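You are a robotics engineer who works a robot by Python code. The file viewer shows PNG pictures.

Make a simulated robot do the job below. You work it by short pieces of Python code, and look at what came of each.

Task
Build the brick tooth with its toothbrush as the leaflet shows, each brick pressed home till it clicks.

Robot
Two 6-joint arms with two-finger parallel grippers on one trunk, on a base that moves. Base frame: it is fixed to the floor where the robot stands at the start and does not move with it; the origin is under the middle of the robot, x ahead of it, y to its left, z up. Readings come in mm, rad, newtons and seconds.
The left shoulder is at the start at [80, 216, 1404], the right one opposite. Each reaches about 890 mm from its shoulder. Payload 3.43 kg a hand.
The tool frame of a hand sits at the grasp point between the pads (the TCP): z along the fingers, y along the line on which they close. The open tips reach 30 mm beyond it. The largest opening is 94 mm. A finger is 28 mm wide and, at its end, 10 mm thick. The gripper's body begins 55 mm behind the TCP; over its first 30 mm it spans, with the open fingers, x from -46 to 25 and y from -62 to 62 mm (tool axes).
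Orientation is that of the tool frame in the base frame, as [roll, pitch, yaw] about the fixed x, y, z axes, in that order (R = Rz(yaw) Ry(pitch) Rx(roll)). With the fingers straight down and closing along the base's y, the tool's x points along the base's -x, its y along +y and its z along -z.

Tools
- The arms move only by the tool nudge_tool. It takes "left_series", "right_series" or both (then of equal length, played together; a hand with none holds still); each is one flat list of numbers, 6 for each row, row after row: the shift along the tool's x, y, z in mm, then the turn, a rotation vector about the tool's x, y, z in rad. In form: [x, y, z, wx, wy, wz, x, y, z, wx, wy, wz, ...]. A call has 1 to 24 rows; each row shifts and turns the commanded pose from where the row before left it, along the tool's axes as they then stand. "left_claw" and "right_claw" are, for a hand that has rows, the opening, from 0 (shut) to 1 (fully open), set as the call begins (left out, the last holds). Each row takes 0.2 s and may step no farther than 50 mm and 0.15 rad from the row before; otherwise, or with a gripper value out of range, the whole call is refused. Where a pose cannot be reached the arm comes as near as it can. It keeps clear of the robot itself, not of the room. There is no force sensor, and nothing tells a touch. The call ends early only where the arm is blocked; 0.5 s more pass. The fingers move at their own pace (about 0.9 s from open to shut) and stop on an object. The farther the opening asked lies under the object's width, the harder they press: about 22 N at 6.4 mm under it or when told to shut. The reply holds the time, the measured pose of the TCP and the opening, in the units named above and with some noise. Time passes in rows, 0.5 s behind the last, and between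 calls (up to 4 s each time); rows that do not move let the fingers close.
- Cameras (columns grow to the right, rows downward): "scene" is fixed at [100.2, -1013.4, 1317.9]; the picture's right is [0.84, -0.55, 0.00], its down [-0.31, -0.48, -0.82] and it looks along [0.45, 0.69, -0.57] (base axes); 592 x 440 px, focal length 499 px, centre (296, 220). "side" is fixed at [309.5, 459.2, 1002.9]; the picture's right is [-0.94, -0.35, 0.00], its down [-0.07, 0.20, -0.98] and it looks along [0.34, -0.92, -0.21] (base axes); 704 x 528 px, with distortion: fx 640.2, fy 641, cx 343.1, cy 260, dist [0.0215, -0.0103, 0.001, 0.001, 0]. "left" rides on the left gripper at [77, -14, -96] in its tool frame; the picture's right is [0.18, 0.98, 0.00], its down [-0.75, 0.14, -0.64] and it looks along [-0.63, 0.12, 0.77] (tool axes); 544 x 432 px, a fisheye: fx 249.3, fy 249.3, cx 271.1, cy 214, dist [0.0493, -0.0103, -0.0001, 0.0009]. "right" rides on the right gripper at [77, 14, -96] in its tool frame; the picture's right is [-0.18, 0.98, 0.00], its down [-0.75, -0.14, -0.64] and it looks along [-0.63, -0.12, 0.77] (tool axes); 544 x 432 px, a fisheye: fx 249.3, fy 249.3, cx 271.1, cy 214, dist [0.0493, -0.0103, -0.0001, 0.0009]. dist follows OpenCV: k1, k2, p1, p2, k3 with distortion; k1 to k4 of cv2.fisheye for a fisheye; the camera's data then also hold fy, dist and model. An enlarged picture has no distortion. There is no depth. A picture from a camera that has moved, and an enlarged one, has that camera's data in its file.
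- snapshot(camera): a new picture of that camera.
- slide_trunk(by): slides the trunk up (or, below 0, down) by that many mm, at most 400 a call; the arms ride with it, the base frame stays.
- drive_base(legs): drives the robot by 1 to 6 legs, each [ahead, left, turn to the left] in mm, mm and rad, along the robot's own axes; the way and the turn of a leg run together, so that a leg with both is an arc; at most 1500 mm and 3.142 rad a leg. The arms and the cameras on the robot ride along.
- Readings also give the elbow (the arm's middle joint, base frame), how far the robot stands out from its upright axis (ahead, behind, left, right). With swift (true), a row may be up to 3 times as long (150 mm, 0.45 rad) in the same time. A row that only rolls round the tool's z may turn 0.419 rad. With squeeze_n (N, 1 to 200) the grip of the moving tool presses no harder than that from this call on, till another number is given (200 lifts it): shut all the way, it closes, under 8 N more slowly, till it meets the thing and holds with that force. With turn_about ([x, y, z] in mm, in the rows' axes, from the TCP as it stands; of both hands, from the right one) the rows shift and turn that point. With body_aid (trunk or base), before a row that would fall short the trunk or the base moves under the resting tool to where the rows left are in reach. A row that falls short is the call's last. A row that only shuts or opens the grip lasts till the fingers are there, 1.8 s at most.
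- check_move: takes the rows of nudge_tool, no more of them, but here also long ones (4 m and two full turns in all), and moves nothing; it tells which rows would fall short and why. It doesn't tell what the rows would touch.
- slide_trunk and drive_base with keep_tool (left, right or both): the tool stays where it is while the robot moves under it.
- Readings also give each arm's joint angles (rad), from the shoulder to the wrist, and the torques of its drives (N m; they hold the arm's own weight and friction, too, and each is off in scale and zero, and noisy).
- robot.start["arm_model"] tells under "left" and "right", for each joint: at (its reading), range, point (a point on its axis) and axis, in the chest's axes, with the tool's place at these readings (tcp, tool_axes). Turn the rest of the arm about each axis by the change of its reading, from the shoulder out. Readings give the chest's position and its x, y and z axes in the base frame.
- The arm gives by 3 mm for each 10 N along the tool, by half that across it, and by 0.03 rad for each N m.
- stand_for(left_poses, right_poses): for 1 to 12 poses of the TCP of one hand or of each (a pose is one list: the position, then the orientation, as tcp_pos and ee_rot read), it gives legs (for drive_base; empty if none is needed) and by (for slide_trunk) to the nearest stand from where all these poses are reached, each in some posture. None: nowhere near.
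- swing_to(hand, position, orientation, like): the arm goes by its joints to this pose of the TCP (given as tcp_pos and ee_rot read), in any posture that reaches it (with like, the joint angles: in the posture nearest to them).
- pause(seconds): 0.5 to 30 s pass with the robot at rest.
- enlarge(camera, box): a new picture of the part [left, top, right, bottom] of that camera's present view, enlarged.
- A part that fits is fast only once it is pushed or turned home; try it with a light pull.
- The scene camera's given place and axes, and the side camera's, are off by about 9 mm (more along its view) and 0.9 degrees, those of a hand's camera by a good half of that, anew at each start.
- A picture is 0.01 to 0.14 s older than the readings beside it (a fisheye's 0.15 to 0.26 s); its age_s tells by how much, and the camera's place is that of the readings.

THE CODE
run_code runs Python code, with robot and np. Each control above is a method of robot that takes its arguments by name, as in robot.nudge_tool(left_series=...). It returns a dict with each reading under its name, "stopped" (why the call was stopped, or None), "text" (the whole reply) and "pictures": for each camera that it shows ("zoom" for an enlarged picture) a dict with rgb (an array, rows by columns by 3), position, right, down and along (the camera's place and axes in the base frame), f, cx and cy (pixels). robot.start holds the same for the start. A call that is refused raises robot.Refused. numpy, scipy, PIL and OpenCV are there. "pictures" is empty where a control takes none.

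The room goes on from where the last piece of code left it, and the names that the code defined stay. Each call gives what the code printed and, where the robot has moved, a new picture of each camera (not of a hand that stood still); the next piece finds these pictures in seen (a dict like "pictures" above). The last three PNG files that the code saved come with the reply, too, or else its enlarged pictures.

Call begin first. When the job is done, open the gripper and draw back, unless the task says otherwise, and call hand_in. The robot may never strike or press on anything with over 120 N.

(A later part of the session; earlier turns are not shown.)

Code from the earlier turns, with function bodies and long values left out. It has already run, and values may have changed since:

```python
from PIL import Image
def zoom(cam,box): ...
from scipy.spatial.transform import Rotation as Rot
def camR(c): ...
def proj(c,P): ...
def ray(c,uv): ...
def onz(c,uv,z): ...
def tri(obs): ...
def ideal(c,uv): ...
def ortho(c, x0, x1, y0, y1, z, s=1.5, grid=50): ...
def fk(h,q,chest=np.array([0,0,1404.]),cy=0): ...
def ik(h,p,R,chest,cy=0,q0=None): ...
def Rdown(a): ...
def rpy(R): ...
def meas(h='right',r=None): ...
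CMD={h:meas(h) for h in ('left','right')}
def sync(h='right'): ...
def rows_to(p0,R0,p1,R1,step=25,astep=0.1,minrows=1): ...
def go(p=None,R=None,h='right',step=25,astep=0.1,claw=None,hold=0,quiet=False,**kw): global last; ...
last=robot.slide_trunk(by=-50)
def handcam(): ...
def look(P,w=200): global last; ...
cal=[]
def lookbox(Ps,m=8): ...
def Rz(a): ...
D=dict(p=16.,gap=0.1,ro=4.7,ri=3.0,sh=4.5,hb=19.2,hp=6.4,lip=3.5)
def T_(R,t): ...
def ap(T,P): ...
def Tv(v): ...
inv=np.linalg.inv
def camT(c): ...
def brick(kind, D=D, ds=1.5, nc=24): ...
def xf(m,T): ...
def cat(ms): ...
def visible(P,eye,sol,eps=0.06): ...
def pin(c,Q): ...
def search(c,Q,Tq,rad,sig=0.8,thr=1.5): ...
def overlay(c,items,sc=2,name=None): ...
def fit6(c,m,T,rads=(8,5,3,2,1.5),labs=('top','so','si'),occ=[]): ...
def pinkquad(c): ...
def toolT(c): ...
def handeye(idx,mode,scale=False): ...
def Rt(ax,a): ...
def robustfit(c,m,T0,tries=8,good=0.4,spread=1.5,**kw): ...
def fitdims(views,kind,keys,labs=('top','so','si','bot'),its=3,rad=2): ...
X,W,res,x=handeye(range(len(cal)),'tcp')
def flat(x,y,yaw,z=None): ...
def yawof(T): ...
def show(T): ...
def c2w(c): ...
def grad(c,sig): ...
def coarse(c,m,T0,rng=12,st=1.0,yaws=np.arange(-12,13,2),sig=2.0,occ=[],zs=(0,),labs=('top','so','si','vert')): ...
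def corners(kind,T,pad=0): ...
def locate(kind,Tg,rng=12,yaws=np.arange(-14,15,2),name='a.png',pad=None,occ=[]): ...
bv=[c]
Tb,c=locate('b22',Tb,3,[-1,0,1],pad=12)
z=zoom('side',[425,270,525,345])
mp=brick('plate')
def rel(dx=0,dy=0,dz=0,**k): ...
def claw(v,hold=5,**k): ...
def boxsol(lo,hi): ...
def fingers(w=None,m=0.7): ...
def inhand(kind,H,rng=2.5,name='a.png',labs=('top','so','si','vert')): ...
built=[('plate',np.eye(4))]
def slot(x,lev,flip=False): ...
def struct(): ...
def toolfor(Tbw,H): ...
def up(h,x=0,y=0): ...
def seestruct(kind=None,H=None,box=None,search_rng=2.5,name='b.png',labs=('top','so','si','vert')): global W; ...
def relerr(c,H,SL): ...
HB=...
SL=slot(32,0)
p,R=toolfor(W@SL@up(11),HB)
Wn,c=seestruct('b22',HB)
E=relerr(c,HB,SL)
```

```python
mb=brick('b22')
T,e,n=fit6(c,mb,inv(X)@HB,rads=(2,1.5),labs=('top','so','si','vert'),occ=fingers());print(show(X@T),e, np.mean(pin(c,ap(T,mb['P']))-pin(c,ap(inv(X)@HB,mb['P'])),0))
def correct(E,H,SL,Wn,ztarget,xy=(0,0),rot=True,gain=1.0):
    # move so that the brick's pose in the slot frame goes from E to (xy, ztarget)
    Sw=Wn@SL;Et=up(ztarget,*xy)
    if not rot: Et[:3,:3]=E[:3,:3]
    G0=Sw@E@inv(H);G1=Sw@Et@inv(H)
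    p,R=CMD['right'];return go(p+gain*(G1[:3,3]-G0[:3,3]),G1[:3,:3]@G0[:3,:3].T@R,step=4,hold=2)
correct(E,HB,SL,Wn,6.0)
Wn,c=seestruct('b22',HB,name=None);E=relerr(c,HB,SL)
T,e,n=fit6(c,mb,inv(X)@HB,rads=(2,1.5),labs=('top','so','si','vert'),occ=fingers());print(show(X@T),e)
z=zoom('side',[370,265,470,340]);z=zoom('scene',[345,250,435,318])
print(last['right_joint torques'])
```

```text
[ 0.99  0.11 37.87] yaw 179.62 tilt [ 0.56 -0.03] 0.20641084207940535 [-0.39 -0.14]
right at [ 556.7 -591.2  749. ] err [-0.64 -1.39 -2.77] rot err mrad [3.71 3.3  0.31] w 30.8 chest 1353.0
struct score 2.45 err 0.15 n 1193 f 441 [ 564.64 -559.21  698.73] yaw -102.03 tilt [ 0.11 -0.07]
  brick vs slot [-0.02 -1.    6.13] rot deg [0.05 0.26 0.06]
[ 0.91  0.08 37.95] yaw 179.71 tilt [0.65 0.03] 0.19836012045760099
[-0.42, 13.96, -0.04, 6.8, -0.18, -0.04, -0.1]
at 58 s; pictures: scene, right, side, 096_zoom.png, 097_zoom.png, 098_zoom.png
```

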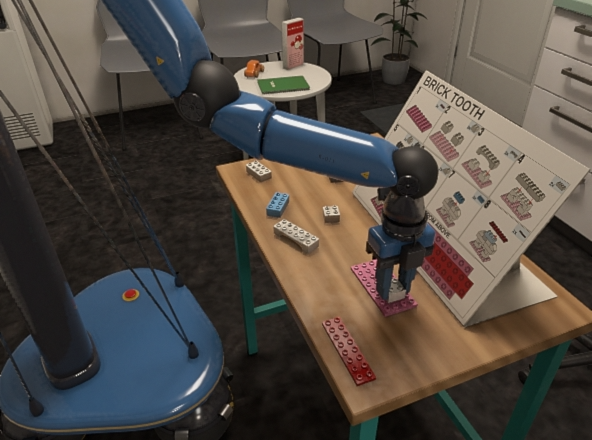

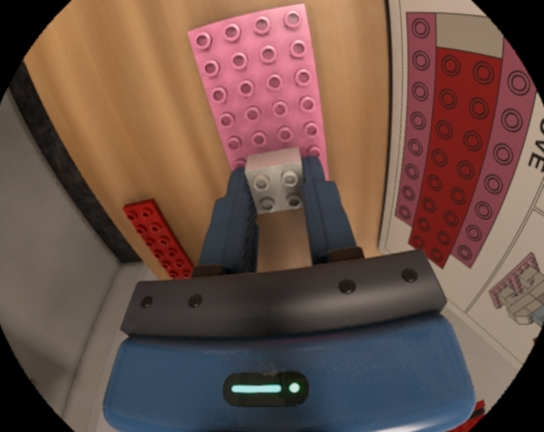

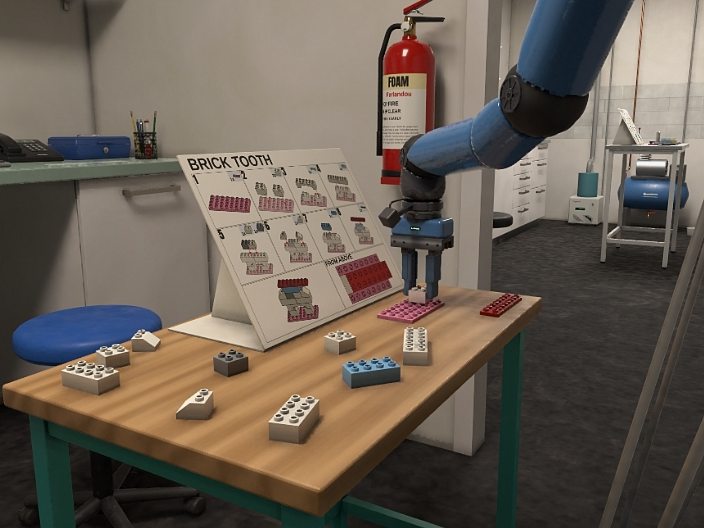

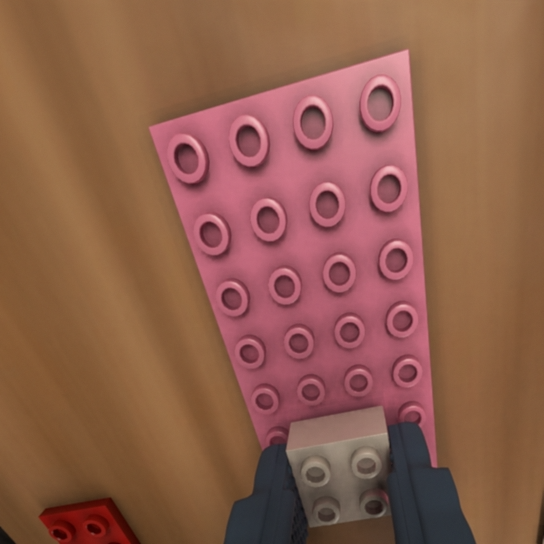

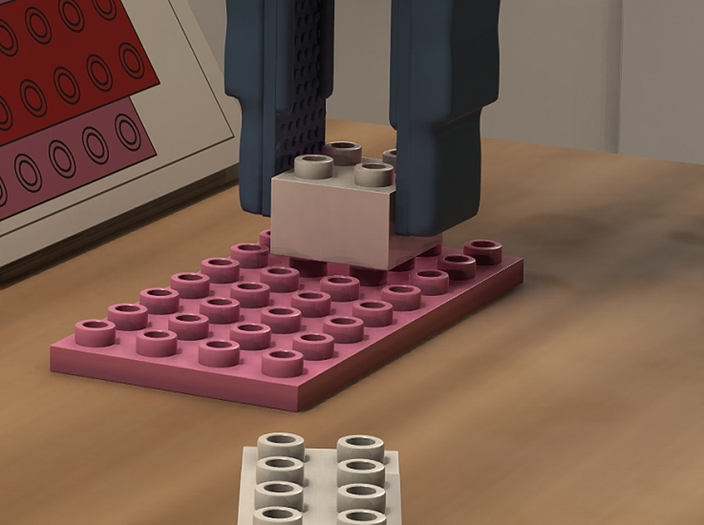

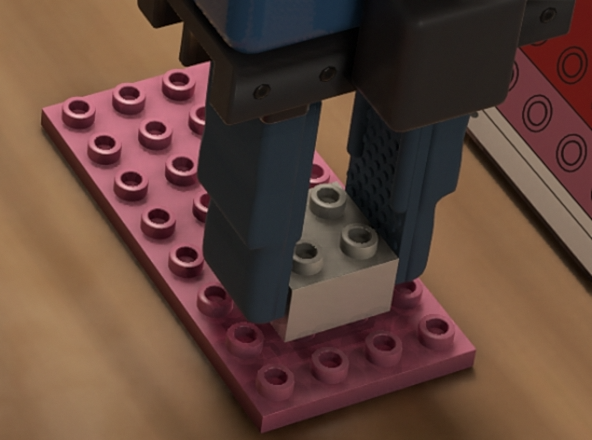

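```python
def pin(c,Q): return np.c_[c['cx']-0.5+c['f']*Q[:,0]/Q[:,2],c['cy']-0.5+c['f']*Q[:,1]/Q[:,2]]
for c in cal: c['T'],e,n=fit6(c,mp,c['T'],rads=(2,1.5))
X,W,res,x=handeye(range(len(cal)),'tcp');Xc,Wc,_,_=handeye(range(len(cal)),'cam');print(res.std(0),W[:3,3],X[:3,3],Wc[:3,3]);ZT=W[2,3]
HB,c=inhand('b22',HB,name=None)
for i in range(4):
    Wn,c=seestruct('b22',HB,name=None);E=relerr(c,HB,SL)
    if np.hypot(*E[:2,3])<0.2: break
    correct(E,HB,SL,Wn,5.5,rot=False)
```

```text
[0.22 0.51 0.7  0.25 0.3  0.21] [ 563.51 -558.6   699.91] [  82.16   13.09 -100.47] [ 563.54 -559.32  700.28]
in hand score 1.63 err 0.22 n 255 [ 0.88  0.14 37.99] yaw 179.64 tilt [ 0.33 -0.1 ] pitch/roll [ 0.33 -0.1 ]
struct score 2.59 err 0.15 n 1189 f 440 [ 564.67 -559.23  698.88] yaw -102.01 tilt [ 0.09 -0.1 ]
  brick vs slot [ 0.   -1.19  6.01] rot deg [-0.21  0.07 -0.14]
right at [ 556.9 -592.3  749.8] err [-1.61 -2.25 -1.46] rot err mrad [3.71 3.3  0.31] w 30.8 chest 1353.0
struct score 2.47 err 0.15 n 1197 f 442 [ 563.41 -559.29  699.91] yaw -102.04 tilt [ 0.12 -0.12]
  brick vs slot [0.22 0.57 5.57] rot deg [-0.18  0.04 -0.15]
right at [ 557.9 -589.9  748.7] err [-0.1  -0.19 -2.49] rot err mrad [3.71 3.3  0.31] w 30.8 chest 1353.0
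struct score 2.45 err 0.14 n 1188 f 437 [ 564.76 -558.2   699.34] yaw -102.01 tilt [ 0.09 -0.09]
  brick vs slot [-0.24 -0.3   5.11] rot deg [-0.2   0.05 -0.15]
right at [ 556.  -590.1  749.8] err [-2.24 -0.08 -1.78] rot err mrad [3.71 3.3  0.31] w 30.8 chest 1353.0
struct score 2.51 err 0.15 n 1192 f 442 [ 562.92 -558.76  700.08] yaw -102.00 tilt [ 0.08 -0.15]
  brick vs slot [-0.31  0.16  5.4 ] rot deg [-0.17  0.04 -0.14]
right at [ 556.5 -590.9  750.7] err [-1.53 -0.62 -0.98] rot err mrad [3.71 3.3  0.31] w 30.8 chest 1353.0
at 61 s; pictures: scene, side, 103_zoom.png, 105_zoom.png, 107_zoom.png
```

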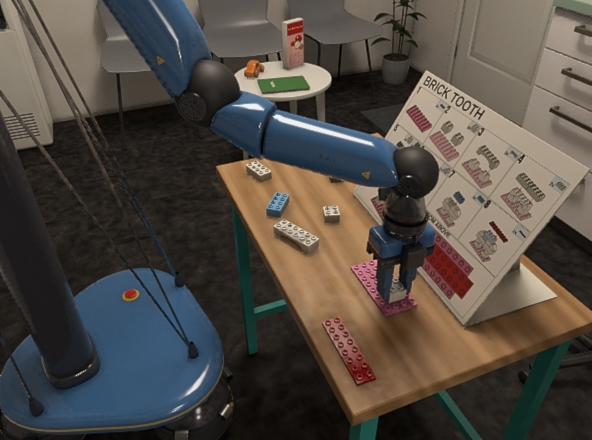

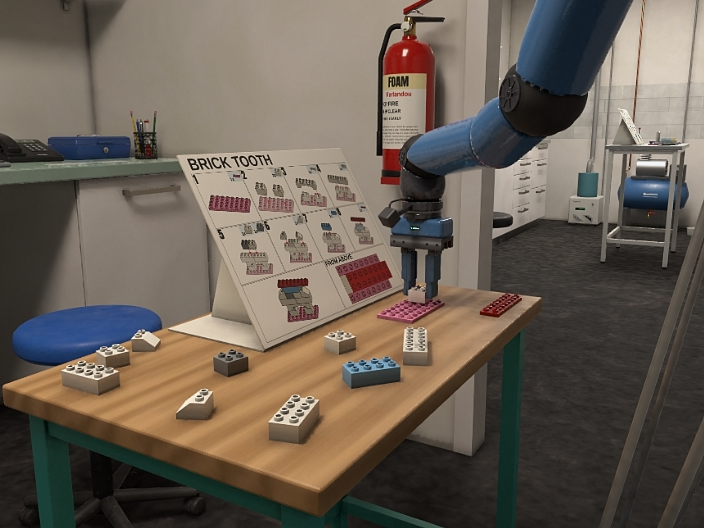

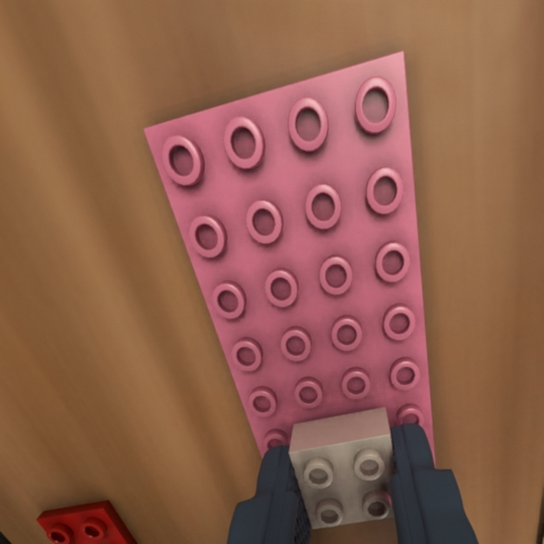

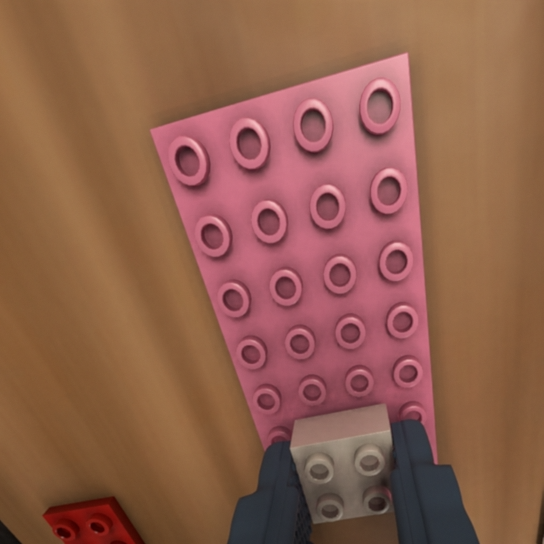

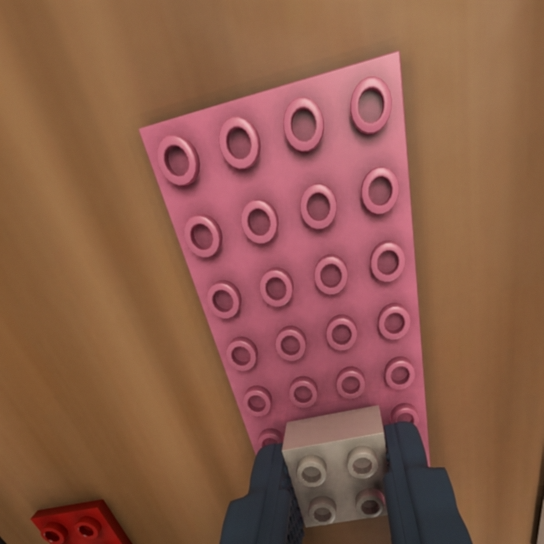

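```python
def jac():
    q=np.array(last['right_joint angles']);p,R,_=fk('right',q);J=[]
    for i in(0,1,3,4,5,6):
        q2=q.copy();q2[i]+=1e-4;p2,R2,_=fk('right',q2);J.append(np.r_[(p2-p)/1e-4/1e3,Rot.from_matrix(R2@R.T).as_rotvec()/1e-4])
    return np.array(J)
def tq(): return np.array(last['right_joint torques'])[[0,1,3,4,5,6]]
def force():
    J=jac()[:,:3];return np.linalg.lstsq(J,-(tq()-TQ0),rcond=None)[0]
def status(kind,SL,name=None,refit=True):
    global HB
    Wn,c=seestruct(kind,HB,name=name,search_rng=1.5)
    if refit:
        T,e,n=fit6(c,brick(kind),inv(X)@HB,rads=(4,3,2,1.5),labs=('top','so','si','vert'),occ=fingers());H=X@T
        print('  hand',show(H),'e %.2f'%e)
    else: H=HB
    E=relerr(c,H,SL);print('  F',force());return Wn,c,E,H
TQ0=tq()
Wn,c,E,H=status('b22',SL)
for i in range(3):
    rel(dz=-2.2,hold=1);Wn,c,E,H=status('b22',SL)
z=zoom('side',[370,265,470,340]);z=zoom('scene',[345,250,435,318])
```

```text
struct score 2.66 err 0.15 n 1200 f 443 [ 563.43 -558.48  700.37] yaw -102.01 tilt [ 0.13 -0.09]
  hand [ 0.88  0.16 37.85] yaw 179.71 tilt [ 0.63 -0.02] e 0.20
  brick vs slot [ 0.51 -0.1   5.94] rot deg [-0.27 -0.22 -0.21]
  F [0. 0. 0.]
right at [ 556.2 -590.4  749.5] err [-1.83 -0.12  0.02] rot err mrad [2.3  1.56 0.29] w 30.8 chest 1353.0
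struct score 2.69 err 0.15 n 1190 f 442 [ 563.6  -558.26  700.63] yaw -101.99 tilt [ 0.1  -0.09]
  hand [ 0.85  0.16 37.88] yaw 179.67 tilt [ 0.64 -0.05] e 0.23
  brick vs slot [ 0.34 -0.67  4.63] rot deg [-0.17 -0.28 -0.16]
  F [ 0.85 -1.39  1.54]
right at [ 556.5 -590.1  749.5] err [-1.53  0.18  2.22] rot err mrad [-1.6   2.43  0.29] w 30.8 chest 1353.2
struct score 2.62 err 0.14 n 1190 f 439 [ 563.68 -558.13  700.2 ] yaw -102.00 tilt [0.1  0.11]
  hand [ 0.91  0.19 37.82] yaw 179.63 tilt [ 0.62 -0.05] e 0.19
  brick vs slot [ 0.28 -0.65  4.69] rot deg [-0.19 -0.3  -0.17]
  F [-1.17 -1.47  5.36]
right at [ 556.4 -590.1  749.4] err [-1.63  0.18  4.32] rot err mrad [-2.94 -3.61  1.27] w 30.8 chest 1353.1
struct score 2.67 err 0.14 n 1188 f 439 [ 564.23 -558.33  700.09] yaw -101.90 tilt [-0.18  0.09]
  hand [ 0.9   0.18 37.85] yaw 179.64 tilt [ 0.6  -0.14] e 0.21
  brick vs slot [ 0.28 -0.62  4.64] rot deg [-0.07 -0.37 -0.19]
  F [ 0.44 -0.73  7.71]
at 62 s; pictures: scene, side, 116_zoom.png, 117_zoom.png, 118_zoom.png
```

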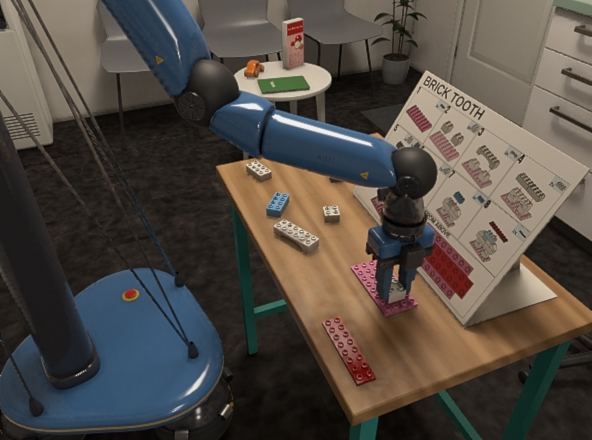

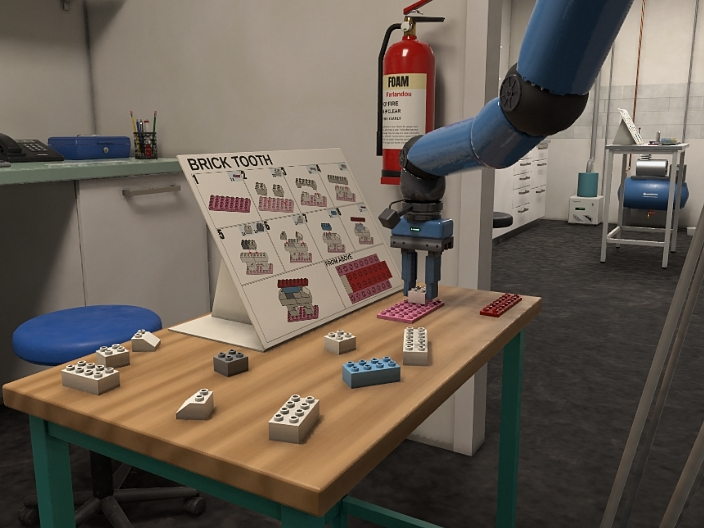

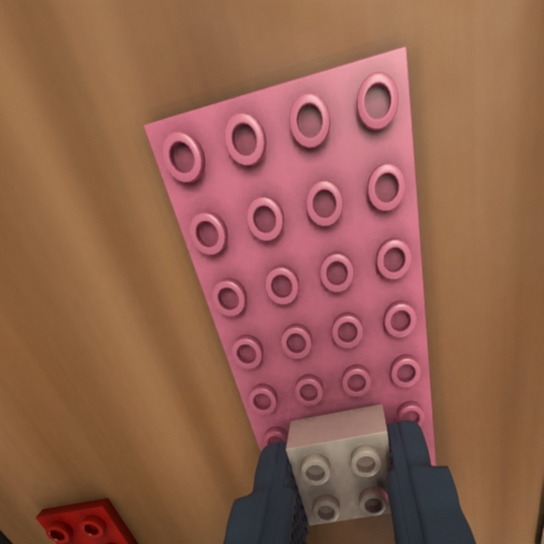

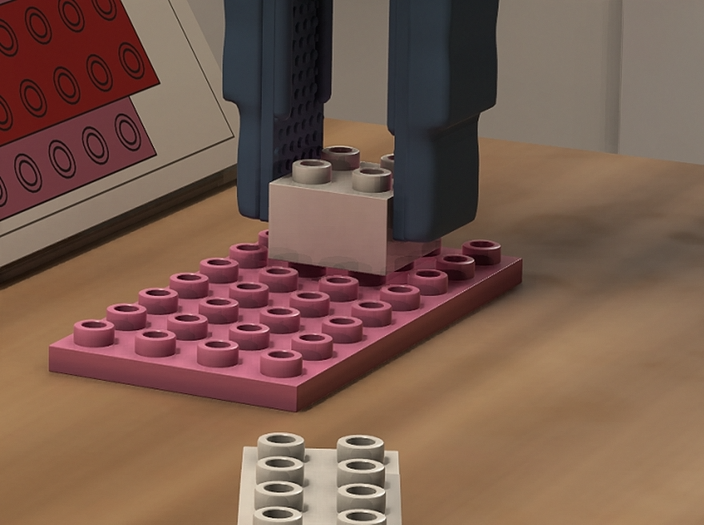

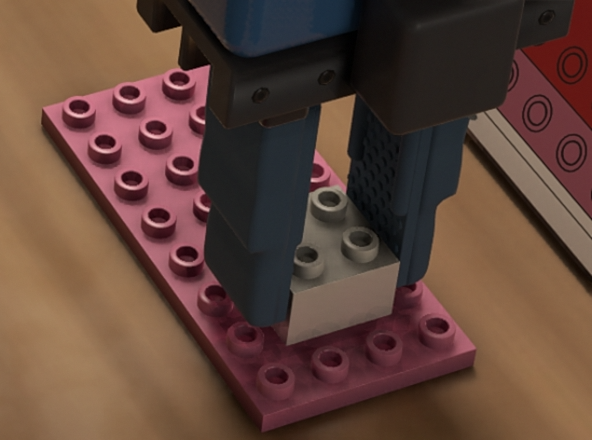

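```python
rel(dz=7.5,hold=1)
def quick(kind,SL,pr=True):
    global W
    ms=struct();oc=fingers()+xf(brick(kind,dict(D,gap=-0.3)),inv(X)@HB)['sol']
    c=lookbox(np.vstack([corners(k,W@T,2) for k,T in built]),4);T=inv(c2w(c))@W
    T,s=coarse(c,ms,T,2,0.5,[0],sig=2,zs=(-1,0,1),occ=oc)
    T,e,n=fit6(c,ms,T,rads=(4,3,2,1.5),labs=('top','so','si','vert'),occ=oc);c['T']=T
    E=inv(T@SL)@inv(X)@HB
    if pr: print('  E',E[:3,3],np.degrees(Rot.from_matrix(E[:3,:3]).as_rotvec()),'e %.2f'%e,'read-cmd',W[:3,:3].T@(meas()[0]-CMD['right'][0]))
    return c2w(c)@T,c,E
quick('b22',SL)
print('zero rows')
for i in range(3): rel(quiet=True);quick('b22',SL)
print('up/down')
for d in (1,-1,1,-1,3,-3,.1,-.1): rel(dz=d,quiet=True,hold=1);print(d,end='');quick('b22',SL)
```

```text
right at [ 556.  -590.7  751. ] err [-2.03 -0.42 -1.58] rot err mrad [5.66 2.87 2.31] w 30.8 chest 1352.5
  E [ 0.3  -0.57  5.37] [-0.19  0.09 -0.16] e 0.14 read-cmd [ 0.82 -1.9  -1.58]
zero rows
  E [ 0.1  -0.85  6.96] [-0.23  0.12 -0.16] e 0.15 read-cmd [ 0.6  -1.33 -1.58]
  E [ 0.26 -0.64  6.98] [-0.23  0.09 -0.16] e 0.15 read-cmd [ 0.95 -1.05 -1.78]
  E [ 0.37 -0.63  7.14] [-0.24  0.07 -0.16] e 0.15 read-cmd [ 0.87 -1.17 -1.48]
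up/down
1  E [ 0.42 -0.53  7.12] [-0.21  0.06 -0.16] e 0.15 read-cmd [ 0.5  -0.84 -1.88]
-1  E [ 0.4  -0.27  7.68] [-0.2   0.08 -0.16] e 0.14 read-cmd [ 0.75 -0.58 -1.38]
1  E [ 0.06 -0.6   7.08] [-0.22  0.07 -0.16] e 0.15 read-cmd [ 1.32 -2.3  -2.18]
-1  E [ 0.05 -0.81  7.03] [-0.23  0.09 -0.16] e 0.15 read-cmd [ 1.4  -2.18 -1.68]
3  E [ 0.15 -0.38  8.43] [-0.19  0.08 -0.16] e 0.15 read-cmd [ 0.88 -1.68 -1.48]
-3  E [-0.16 -0.53  7.83] [-0.25  0.09 -0.16] e 0.15 read-cmd [ 0.46 -1.15 -1.98]
0.1  E [-0.05 -0.28  7.02] [-0.19  0.08 -0.16] e 0.15 read-cmd [ 0.54 -1.04 -1.78]
-0.1  E [-0.05 -0.39  6.94] [-0.2   0.07 -0.16] e 0.14 read-cmd [ 2.02 -2.26 -2.08]
at 68 s; pictures: scene, side, 139_zoom.png, 141_zoom.png, 143_zoom.png
```

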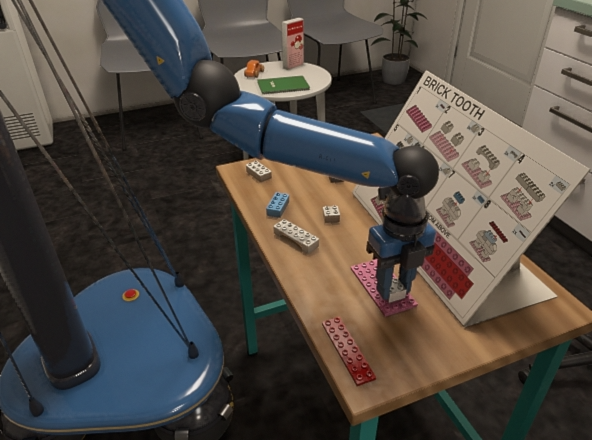

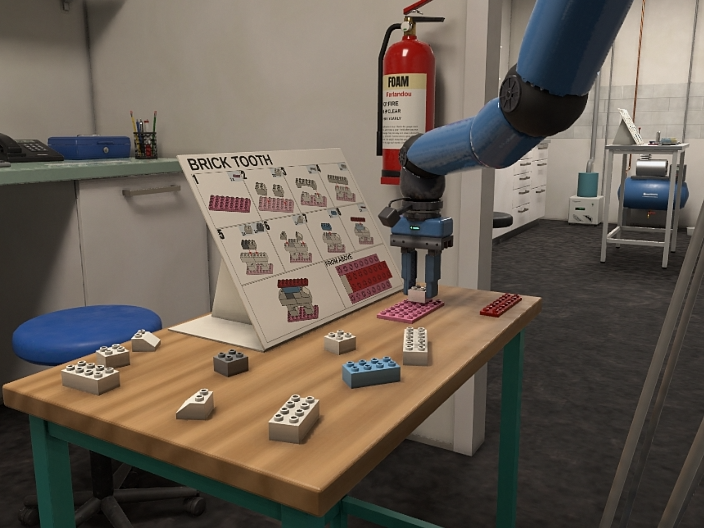

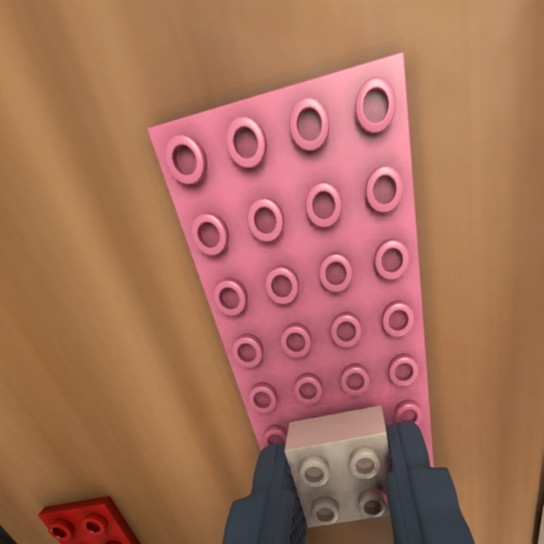

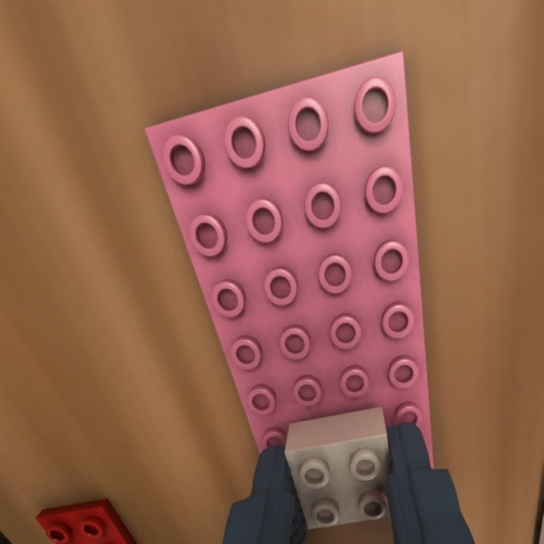

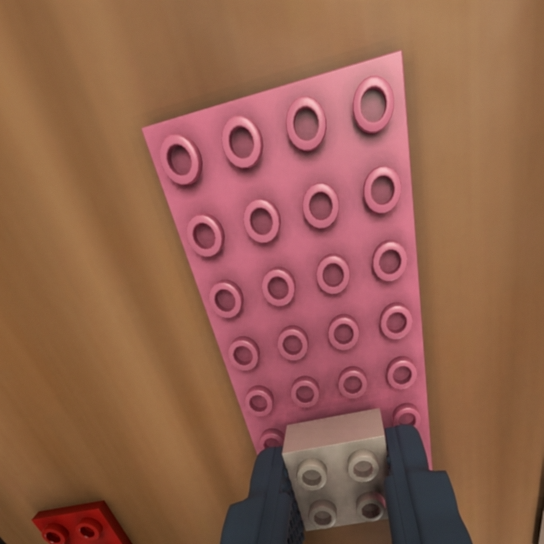

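```python
def wait(s=0.6):
    global last
    last=robot.pause(seconds=s)
for i in range(4): wait();print(last['t'],end='');quick('b22',SL)
for d in (1,-1,1,-1,3,-3): rel(dz=d,quiet=True);wait(0.8);print(d,end='');quick('b22',SL)
```

```text
68.5  E [ 0.9  -0.48  6.67] [-0.21  0.07 -0.16] e 0.15 read-cmd [ 2.   -2.16 -2.08]
69.1  E [ 0.87 -0.51  6.64] [-0.21  0.06 -0.16] e 0.15 read-cmd [ 1.9  -2.18 -2.18]
69.7  E [ 0.87 -0.5   6.65] [-0.2   0.06 -0.16] e 0.14 read-cmd [ 1.9  -2.18 -2.08]
70.3  E [ 0.88 -0.49  6.64] [-0.21  0.07 -0.16] e 0.15 read-cmd [ 1.9  -2.18 -2.08]
1  E [ 0.89 -0.2   7.65] [-0.2   0.07 -0.16] e 0.15 read-cmd [ 1.97 -0.53 -2.18]
-1  E [-0.06  0.34  7.28] [-0.21  0.08 -0.16] e 0.15 read-cmd [ 0.59  0.2  -0.98]
1  E [-0.02  0.36  7.32] [-0.2   0.07 -0.16] e 0.15 read-cmd [ 0.58  0.2  -1.98]
-1  E [0.91 0.17 6.94] [-0.18  0.06 -0.16] e 0.16 read-cmd [ 1.89 -0.65 -1.98]
3  E [ 0.51 -0.55  9.53] [-0.22  0.09 -0.16] e 0.14 read-cmd [ 0.55 -0.11 -1.38]
-3  E [ 0.53 -0.34  7.15] [-0.2   0.07 -0.16] e 0.15 read-cmd [ 0.79 -0.78 -1.28]
at 78 s; pictures: scene, side, 164_zoom.png, 167_zoom.png, 170_zoom.png
```

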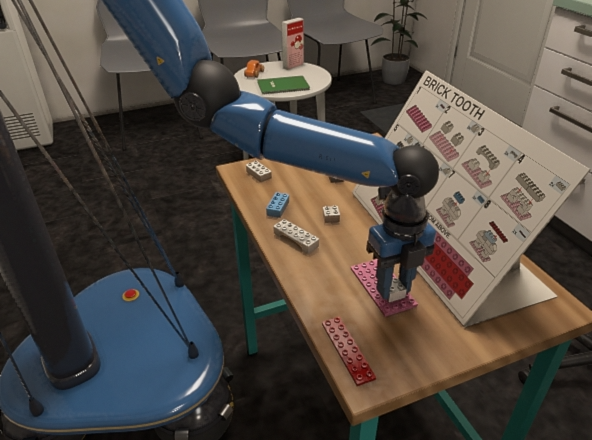

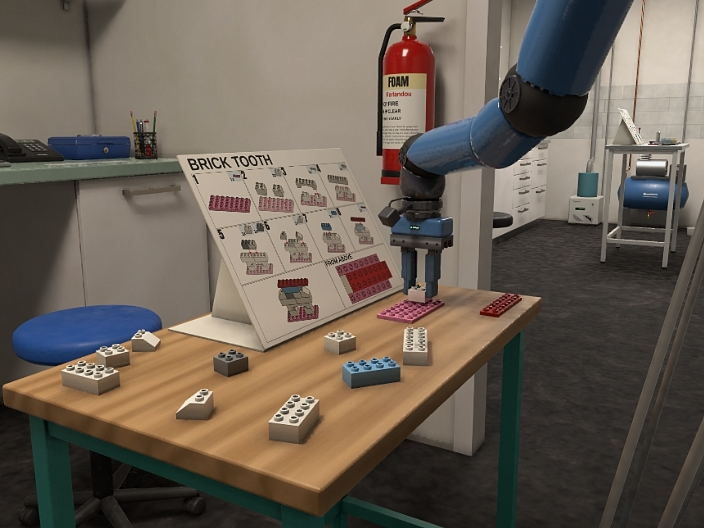

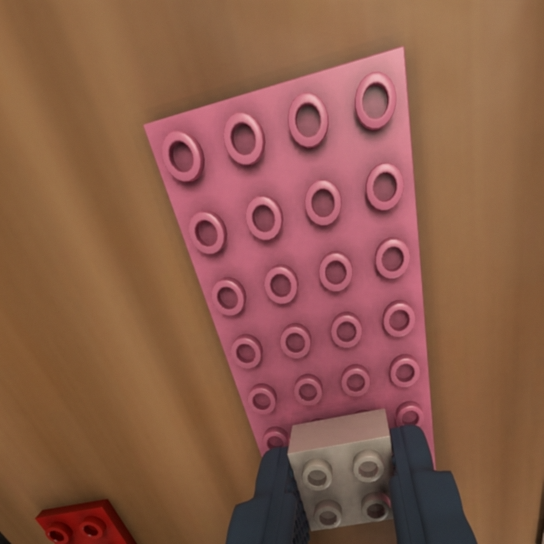

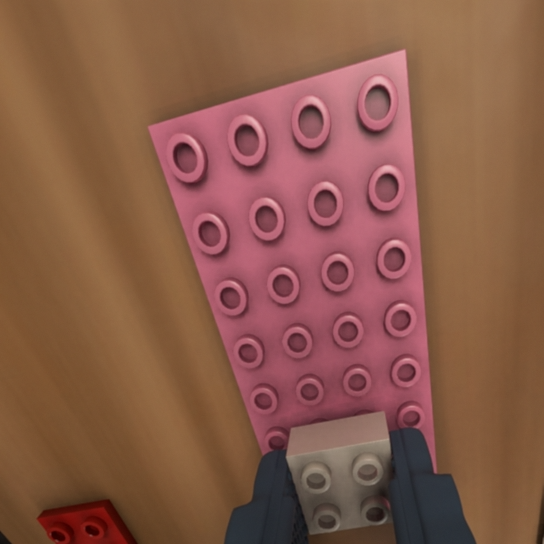

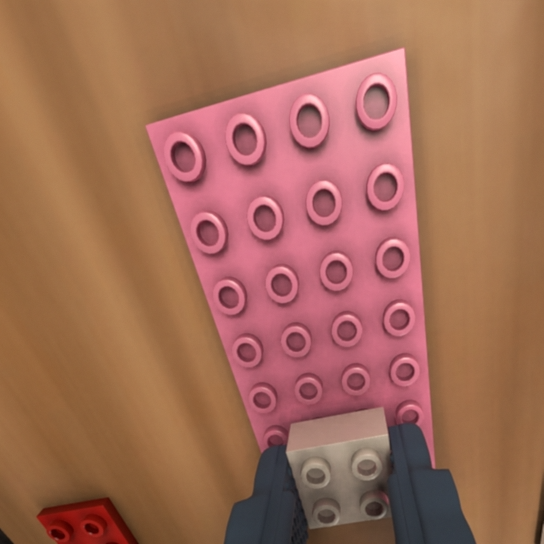

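```python
def trunk(by):
    global last
    last=robot.slide_trunk(by=by)
    for h in CMD: CMD[h]=(CMD[h][0]+[0,0,by],CMD[h][1])
for d in (2,-2,5,-5,1,-1): trunk(d);wait(0.6);print(d,last['t'],last['chest position'],end='');quick('b22',SL)
print(last['text'])
```

```text
2 79.1 [162.4, -0.4, 1353.0]  E [ 0.44 -0.27  8.73] [-0.22  0.1  -0.16] e 0.15 read-cmd [ 1.77 -0.06 -1.38]
-2 80.2 [162.3, -0.3, 1353.0]  E [ 0.09 -0.84  6.96] [-0.21  0.07 -0.16] e 0.15 read-cmd [ 1.33 -1.38 -1.88]
5 81.6 [162.1, 0.4, 1356.6]  E [ 0.14 -0.55 11.64] [-0.21  0.1  -0.16] e 0.14 read-cmd [ 0.61 -1.84 -2.98]
-5 82.9 [163.2, 0.8, 1354.9]  E [ 0.13 -0.36  7.15] [-0.2   0.09 -0.16] e 0.15 read-cmd [ 1.37 -1.58 -2.48]
1 84.2 [163.1, 0.8, 1354.8]  E [ 0.09 -0.16  7.83] [-0.21  0.08 -0.15] e 0.15 read-cmd [ 0.66 -1.11 -1.98]
-1 85.6 [163.1, 0.7, 1354.9]  E [ 0.32 -0.89  6.81] [-0.2   0.08 -0.17] e 0.15 read-cmd [ 1.6  -1.22 -2.78]
t: 85.6
left_tcp_pos: [832.7, 403.5, 1010.0]
left_ee_rot: [-3.141, 0.0, -2.844]
left_gripper_width: 93.9
left_joint angles: [0.305, 0.894, 0.0, 0.979, 0.0, -1.874, -0.012]
left_joint torques: [-1.12, 18.76, 0.55, 5.05, 0.18, -0.39, -0.08]
left_elbow: [531.8, 308.5, 1157.2]
right_tcp_pos: [556.5, -591.6, 749.8]
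right_ee_rot: [-3.134, -0.008, 1.354]
right_gripper_width: 30.7
right_joint angles: [0.878, 0.421, 0.0, 1.007, 0.002, -1.438, 0.911]
right_joint torques: [-0.34, 13.74, -0.46, 6.74, -0.15, -0.04, -0.12]
right_elbow: [358.8, -355.6, 1038.1]
trunk travel left (down, up): [-685.0, 155.0]
robot x, y, heading: [161.9, 0.6, -0.001]
stands out: [720.0, 342.0, 466.0, 648.0]
chest position: [163.1, 0.7, 1354.9]
chest axes: [[1.0, 0.0016, -0.0003], [-0.0016, 1.0, 0.0001], [0.0003, -0.0001, 1.0]]
at 86 s; pictures: scene, side, 183_zoom.png, 186_zoom.png, 189_zoom.png
```

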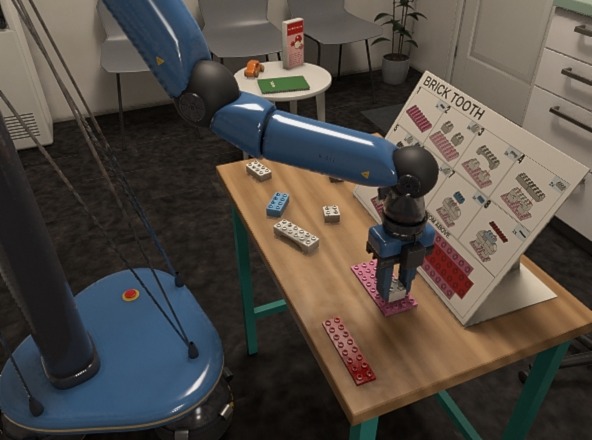

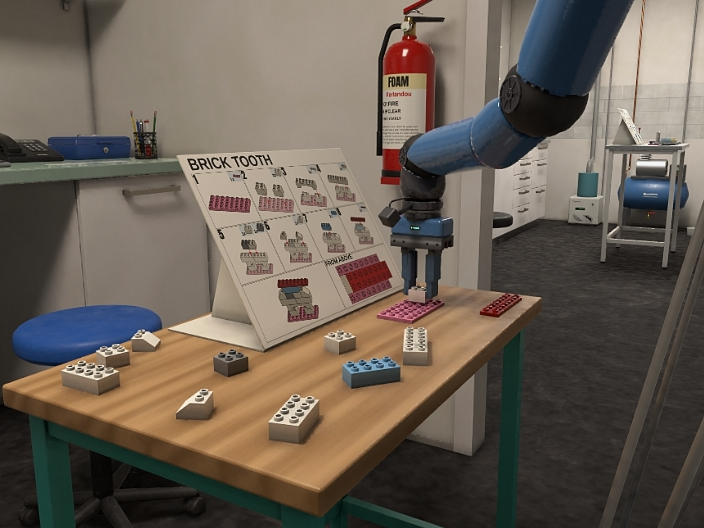

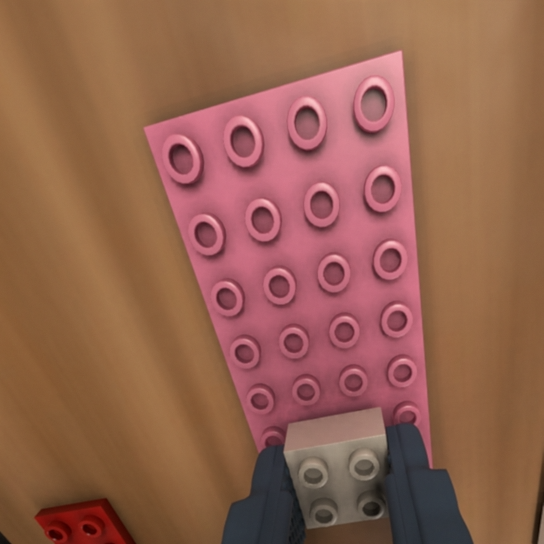

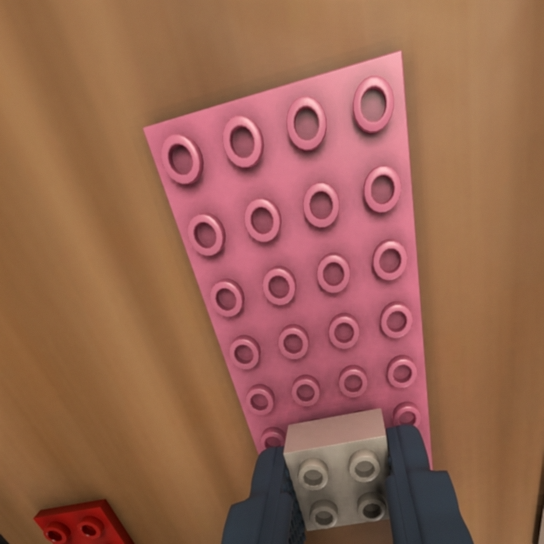

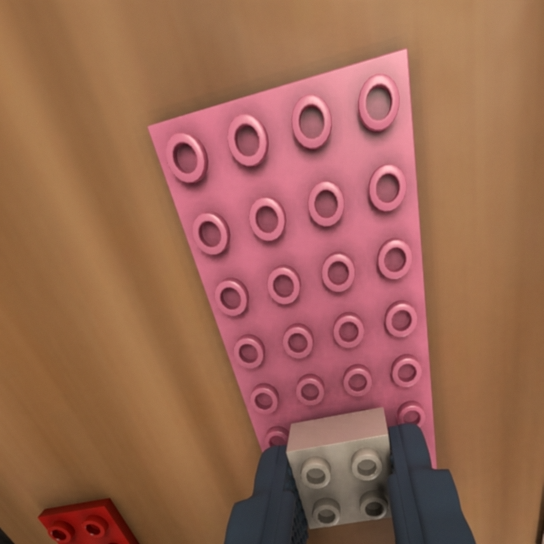

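```python
def shift(x=0,y=0,z=0,**k): return go(CMD['right'][0]+W[:3,:3]@np.array([x,y,z]),quiet=True,**k)
shift(-0.3,0.4,0);wait();TQ0=tq()
for i in range(5):
    shift(z=-4.5,step=2.5);wait(0.8);Wn,c,E=quick('b22',SL);print('  F',force())
    if E[2,3]<4.2 or np.abs(E[:2,3]).max()<0.25: break
    shift(z=4.5);wait(0.5)
```

```text
E [0.08 0.07 3.52] [-0.19  0.03  0.24] e 0.15 read-cmd [ 1.73 -2.27  0.52]
  F [-0.23  0.03  2.28]
at 88 s; pictures: scene, right, side, 195_zoom.png
```

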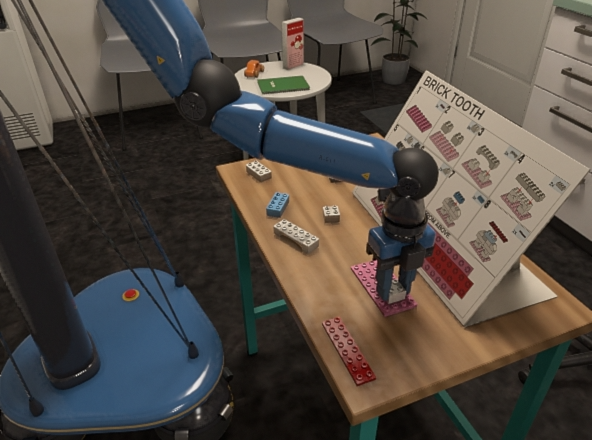

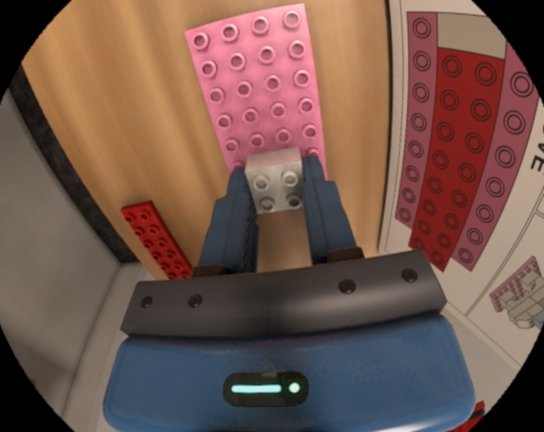

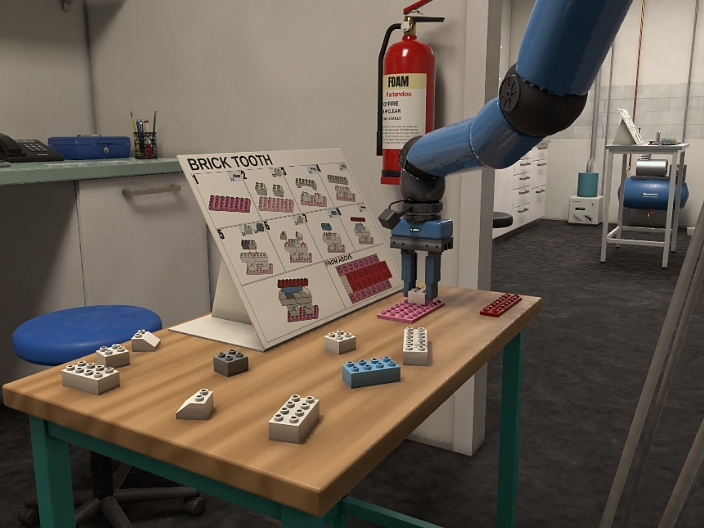

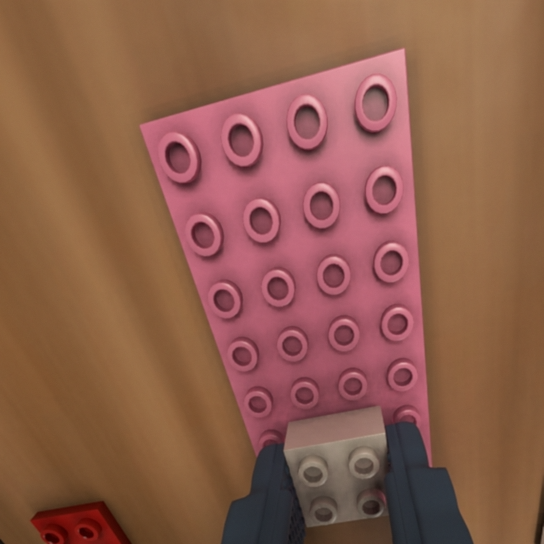

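```python
W=flat(Wn[0,3],Wn[1,3],yawof(Wn))
for i in range(5):
    shift(z=-3,step=1.5);wait(0.7);Wn,c,E,H=status('b22',SL)
    if E[2,3]<0.3: break
print(last['text'])
z=zoom('side',[370,265,470,340]);z=zoom('scene',[345,250,435,318])
```

```text
struct score 2.56 err 0.15 n 1186 f 439 [ 563.49 -559.05  700.83] yaw -102.35 tilt [ 0.08 -0.08]
  hand [ 0.84  0.19 37.88] yaw 179.85 tilt [ 0.65 -0.16] e 0.20
  brick vs slot [0.1  0.14 3.24] rot deg [-0.14 -0.42  0.01]
  F [-1.78 -1.15  5.77]
struct score 2.59 err 0.15 n 1175 f 428 [ 564.21 -558.65  699.9 ] yaw -102.36 tilt [ 0.03 -0.12]
  hand [ 0.65  0.22 37.79] yaw 179.80 tilt [ 1.26 -0.17] e 0.20
  brick vs slot [0.32 0.15 0.58] rot deg [-0.07 -1.02  0.12]
  F [-1.67  1.72  7.66]
struct score 2.26 err 0.15 n 1175 f 427 [ 564.53 -559.11  699.89] yaw -102.43 tilt [ 0.06 -0.09]
  hand [ 0.63  0.24 37.81] yaw 179.81 tilt [ 1.22 -0.22] e 0.18
  brick vs slot [0.34 0.17 0.46] rot deg [ 0.1  -1.09  0.1 ]
  F [-3.39  2.99 14.27]
struct score 2.12 err 0.15 n 1174 f 427 [ 564.8  -558.97  699.65] yaw -102.38 tilt [ 0.06 -0.15]
  hand [ 0.63  0.26 37.79] yaw 179.80 tilt [ 1.24 -0.25] e 0.17
  brick vs slot [0.35 0.18 0.42] rot deg [ 0.25 -1.2   0.13]
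  F [-2.71  3.1  17.48]
struct score 2.19 err 0.15 n 1177 f 427 [ 564.85 -558.96  699.67] yaw -102.39 tilt [ 0.1  -0.15]
  hand [ 0.62  0.27 37.77] yaw 179.80 tilt [ 1.24 -0.35] e 0.18
  brick vs slot [0.35 0.19 0.4 ] rot deg [ 0.29 -1.19  0.14]
  F [-4.83  2.52 23.26]
t: 94.3
left_tcp_pos: [831.0, 405.2, 1009.1]
left_ee_rot: [-3.138, 0.001, -2.847]
left_gripper_width: 93.9
left_joint angles: [0.305, 0.892, 0.0, 0.981, 0.0, -1.874, -0.01]
left_joint torques: [-0.87, 18.93, 0.61, 4.88, 0.17, -0.4, -0.04]
left_elbow: [531.3, 307.2, 1153.2]
right_tcp_pos: [557.9, -590.9, 744.3]
right_ee_rot: [-3.138, -0.003, 1.353]
right_gripper_width: 30.7
right_joint angles: [0.876, 0.442, 0.0, 0.946, 0.0, -1.395, 0.913]
right_joint torques: [-1.15, 5.14, -0.39, 0.82, 0.31, 0.94, -0.1]
right_elbow: [364.2, -357.9, 1041.7]
trunk travel left (down, up): [-685.0, 155.0]
robot x, y, heading: [161.9, 0.6, -0.001]
stands out: [718.0, 343.0, 468.0, 646.0]
chest position: [160.0, 3.5, 1352.0]
chest axes: [[1.0, 0.0015, 0.002], [-0.0015, 1.0, -0.0028], [-0.002, 0.0028, 1.0]]
at 94 s; pictures: scene, right, side, 211_zoom.png, 212_zoom.png, 213_zoom.png
```

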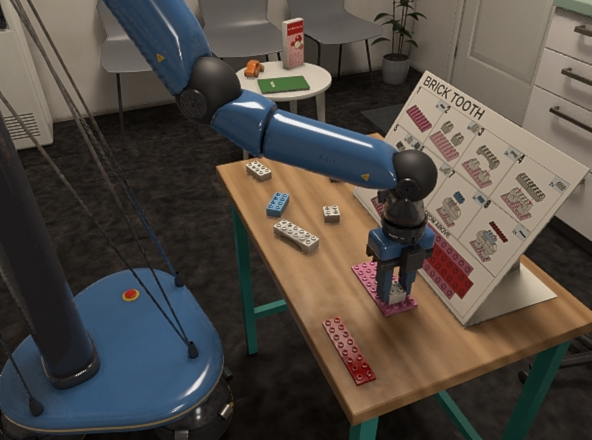

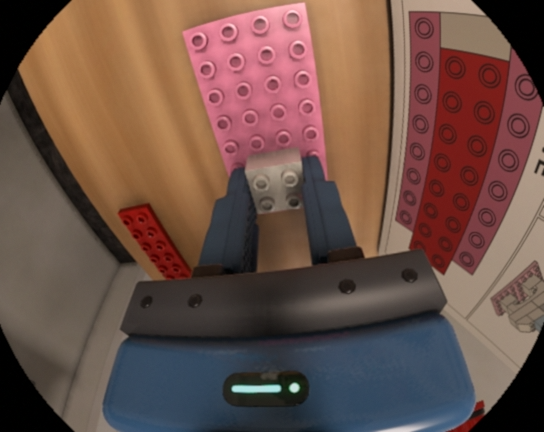

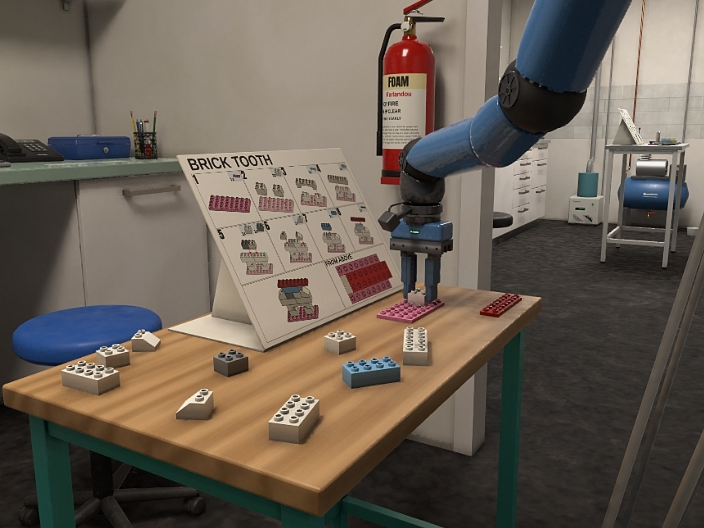

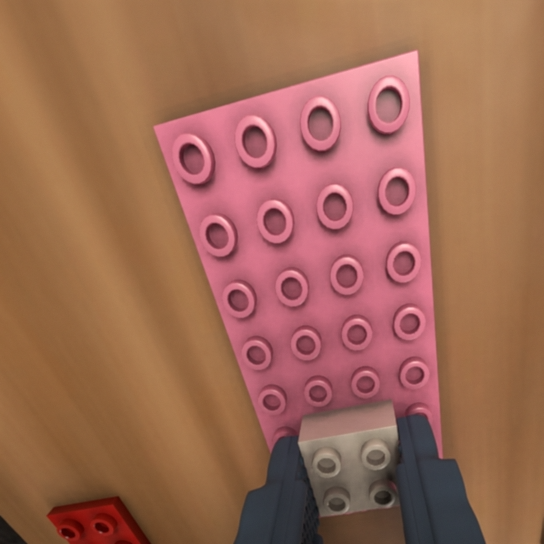

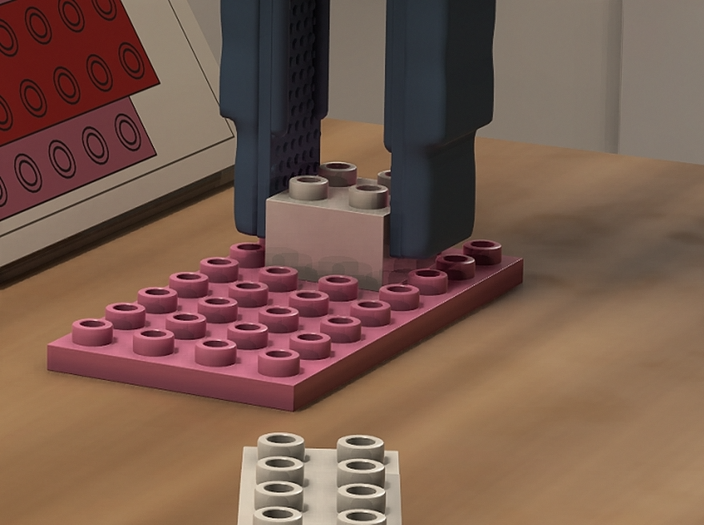

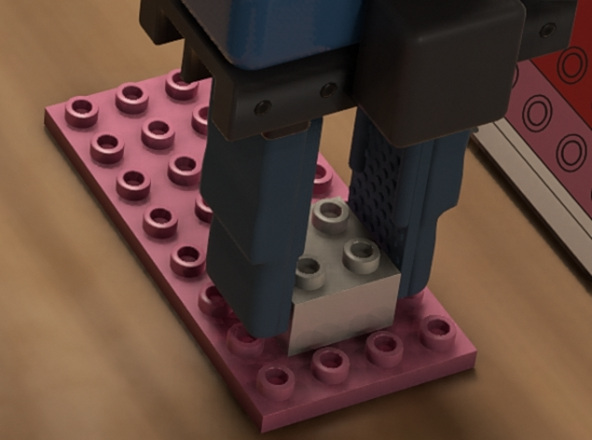

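```python
H,c=inhand('b22',HB,name='a.png')
shift(z=11,step=3);wait();Wn,c,E,H=status('b22',SL)
shift(z=5,step=2);wait();Wn,c,E,H=status('b22',SL)
z=zoom('side',[370,265,470,340]);Image.fromarray(z['rgb']).save('b.png')
```

```text
in hand score 1.67 err 0.23 n 258 [ 0.87  0.16 37.9 ] yaw 179.97 tilt [ 0.39 -0.21] pitch/roll [ 0.39 -0.21]
struct score 1.83 err 0.15 n 1178 f 426 [ 565.17 -559.25  699.66] yaw -102.46 tilt [ 0.07 -0.15]
  hand [ 0.63  0.27 37.78] yaw 179.87 tilt [ 1.18 -0.31] e 0.19
  brick vs slot [0.34 0.17 0.41] rot deg [ 0.21 -1.07  0.09]
  F [-0.38  0.96  4.42]
struct score 1.85 err 0.15 n 1176 f 434 [ 563.65 -558.79  703.02] yaw -102.47 tilt [ 0.28 -0.38]
  hand [ 0.64  0.2  37.74] yaw 179.97 tilt [ 1.22 -0.14] e 0.20
  brick vs slot [0.34 0.12 0.45] rot deg [ 0.09 -1.12 -0.  ]
  F [-0.06 -0.17 -0.65]
at 98 s; pictures: scene, right, side, a.png, b.png
```

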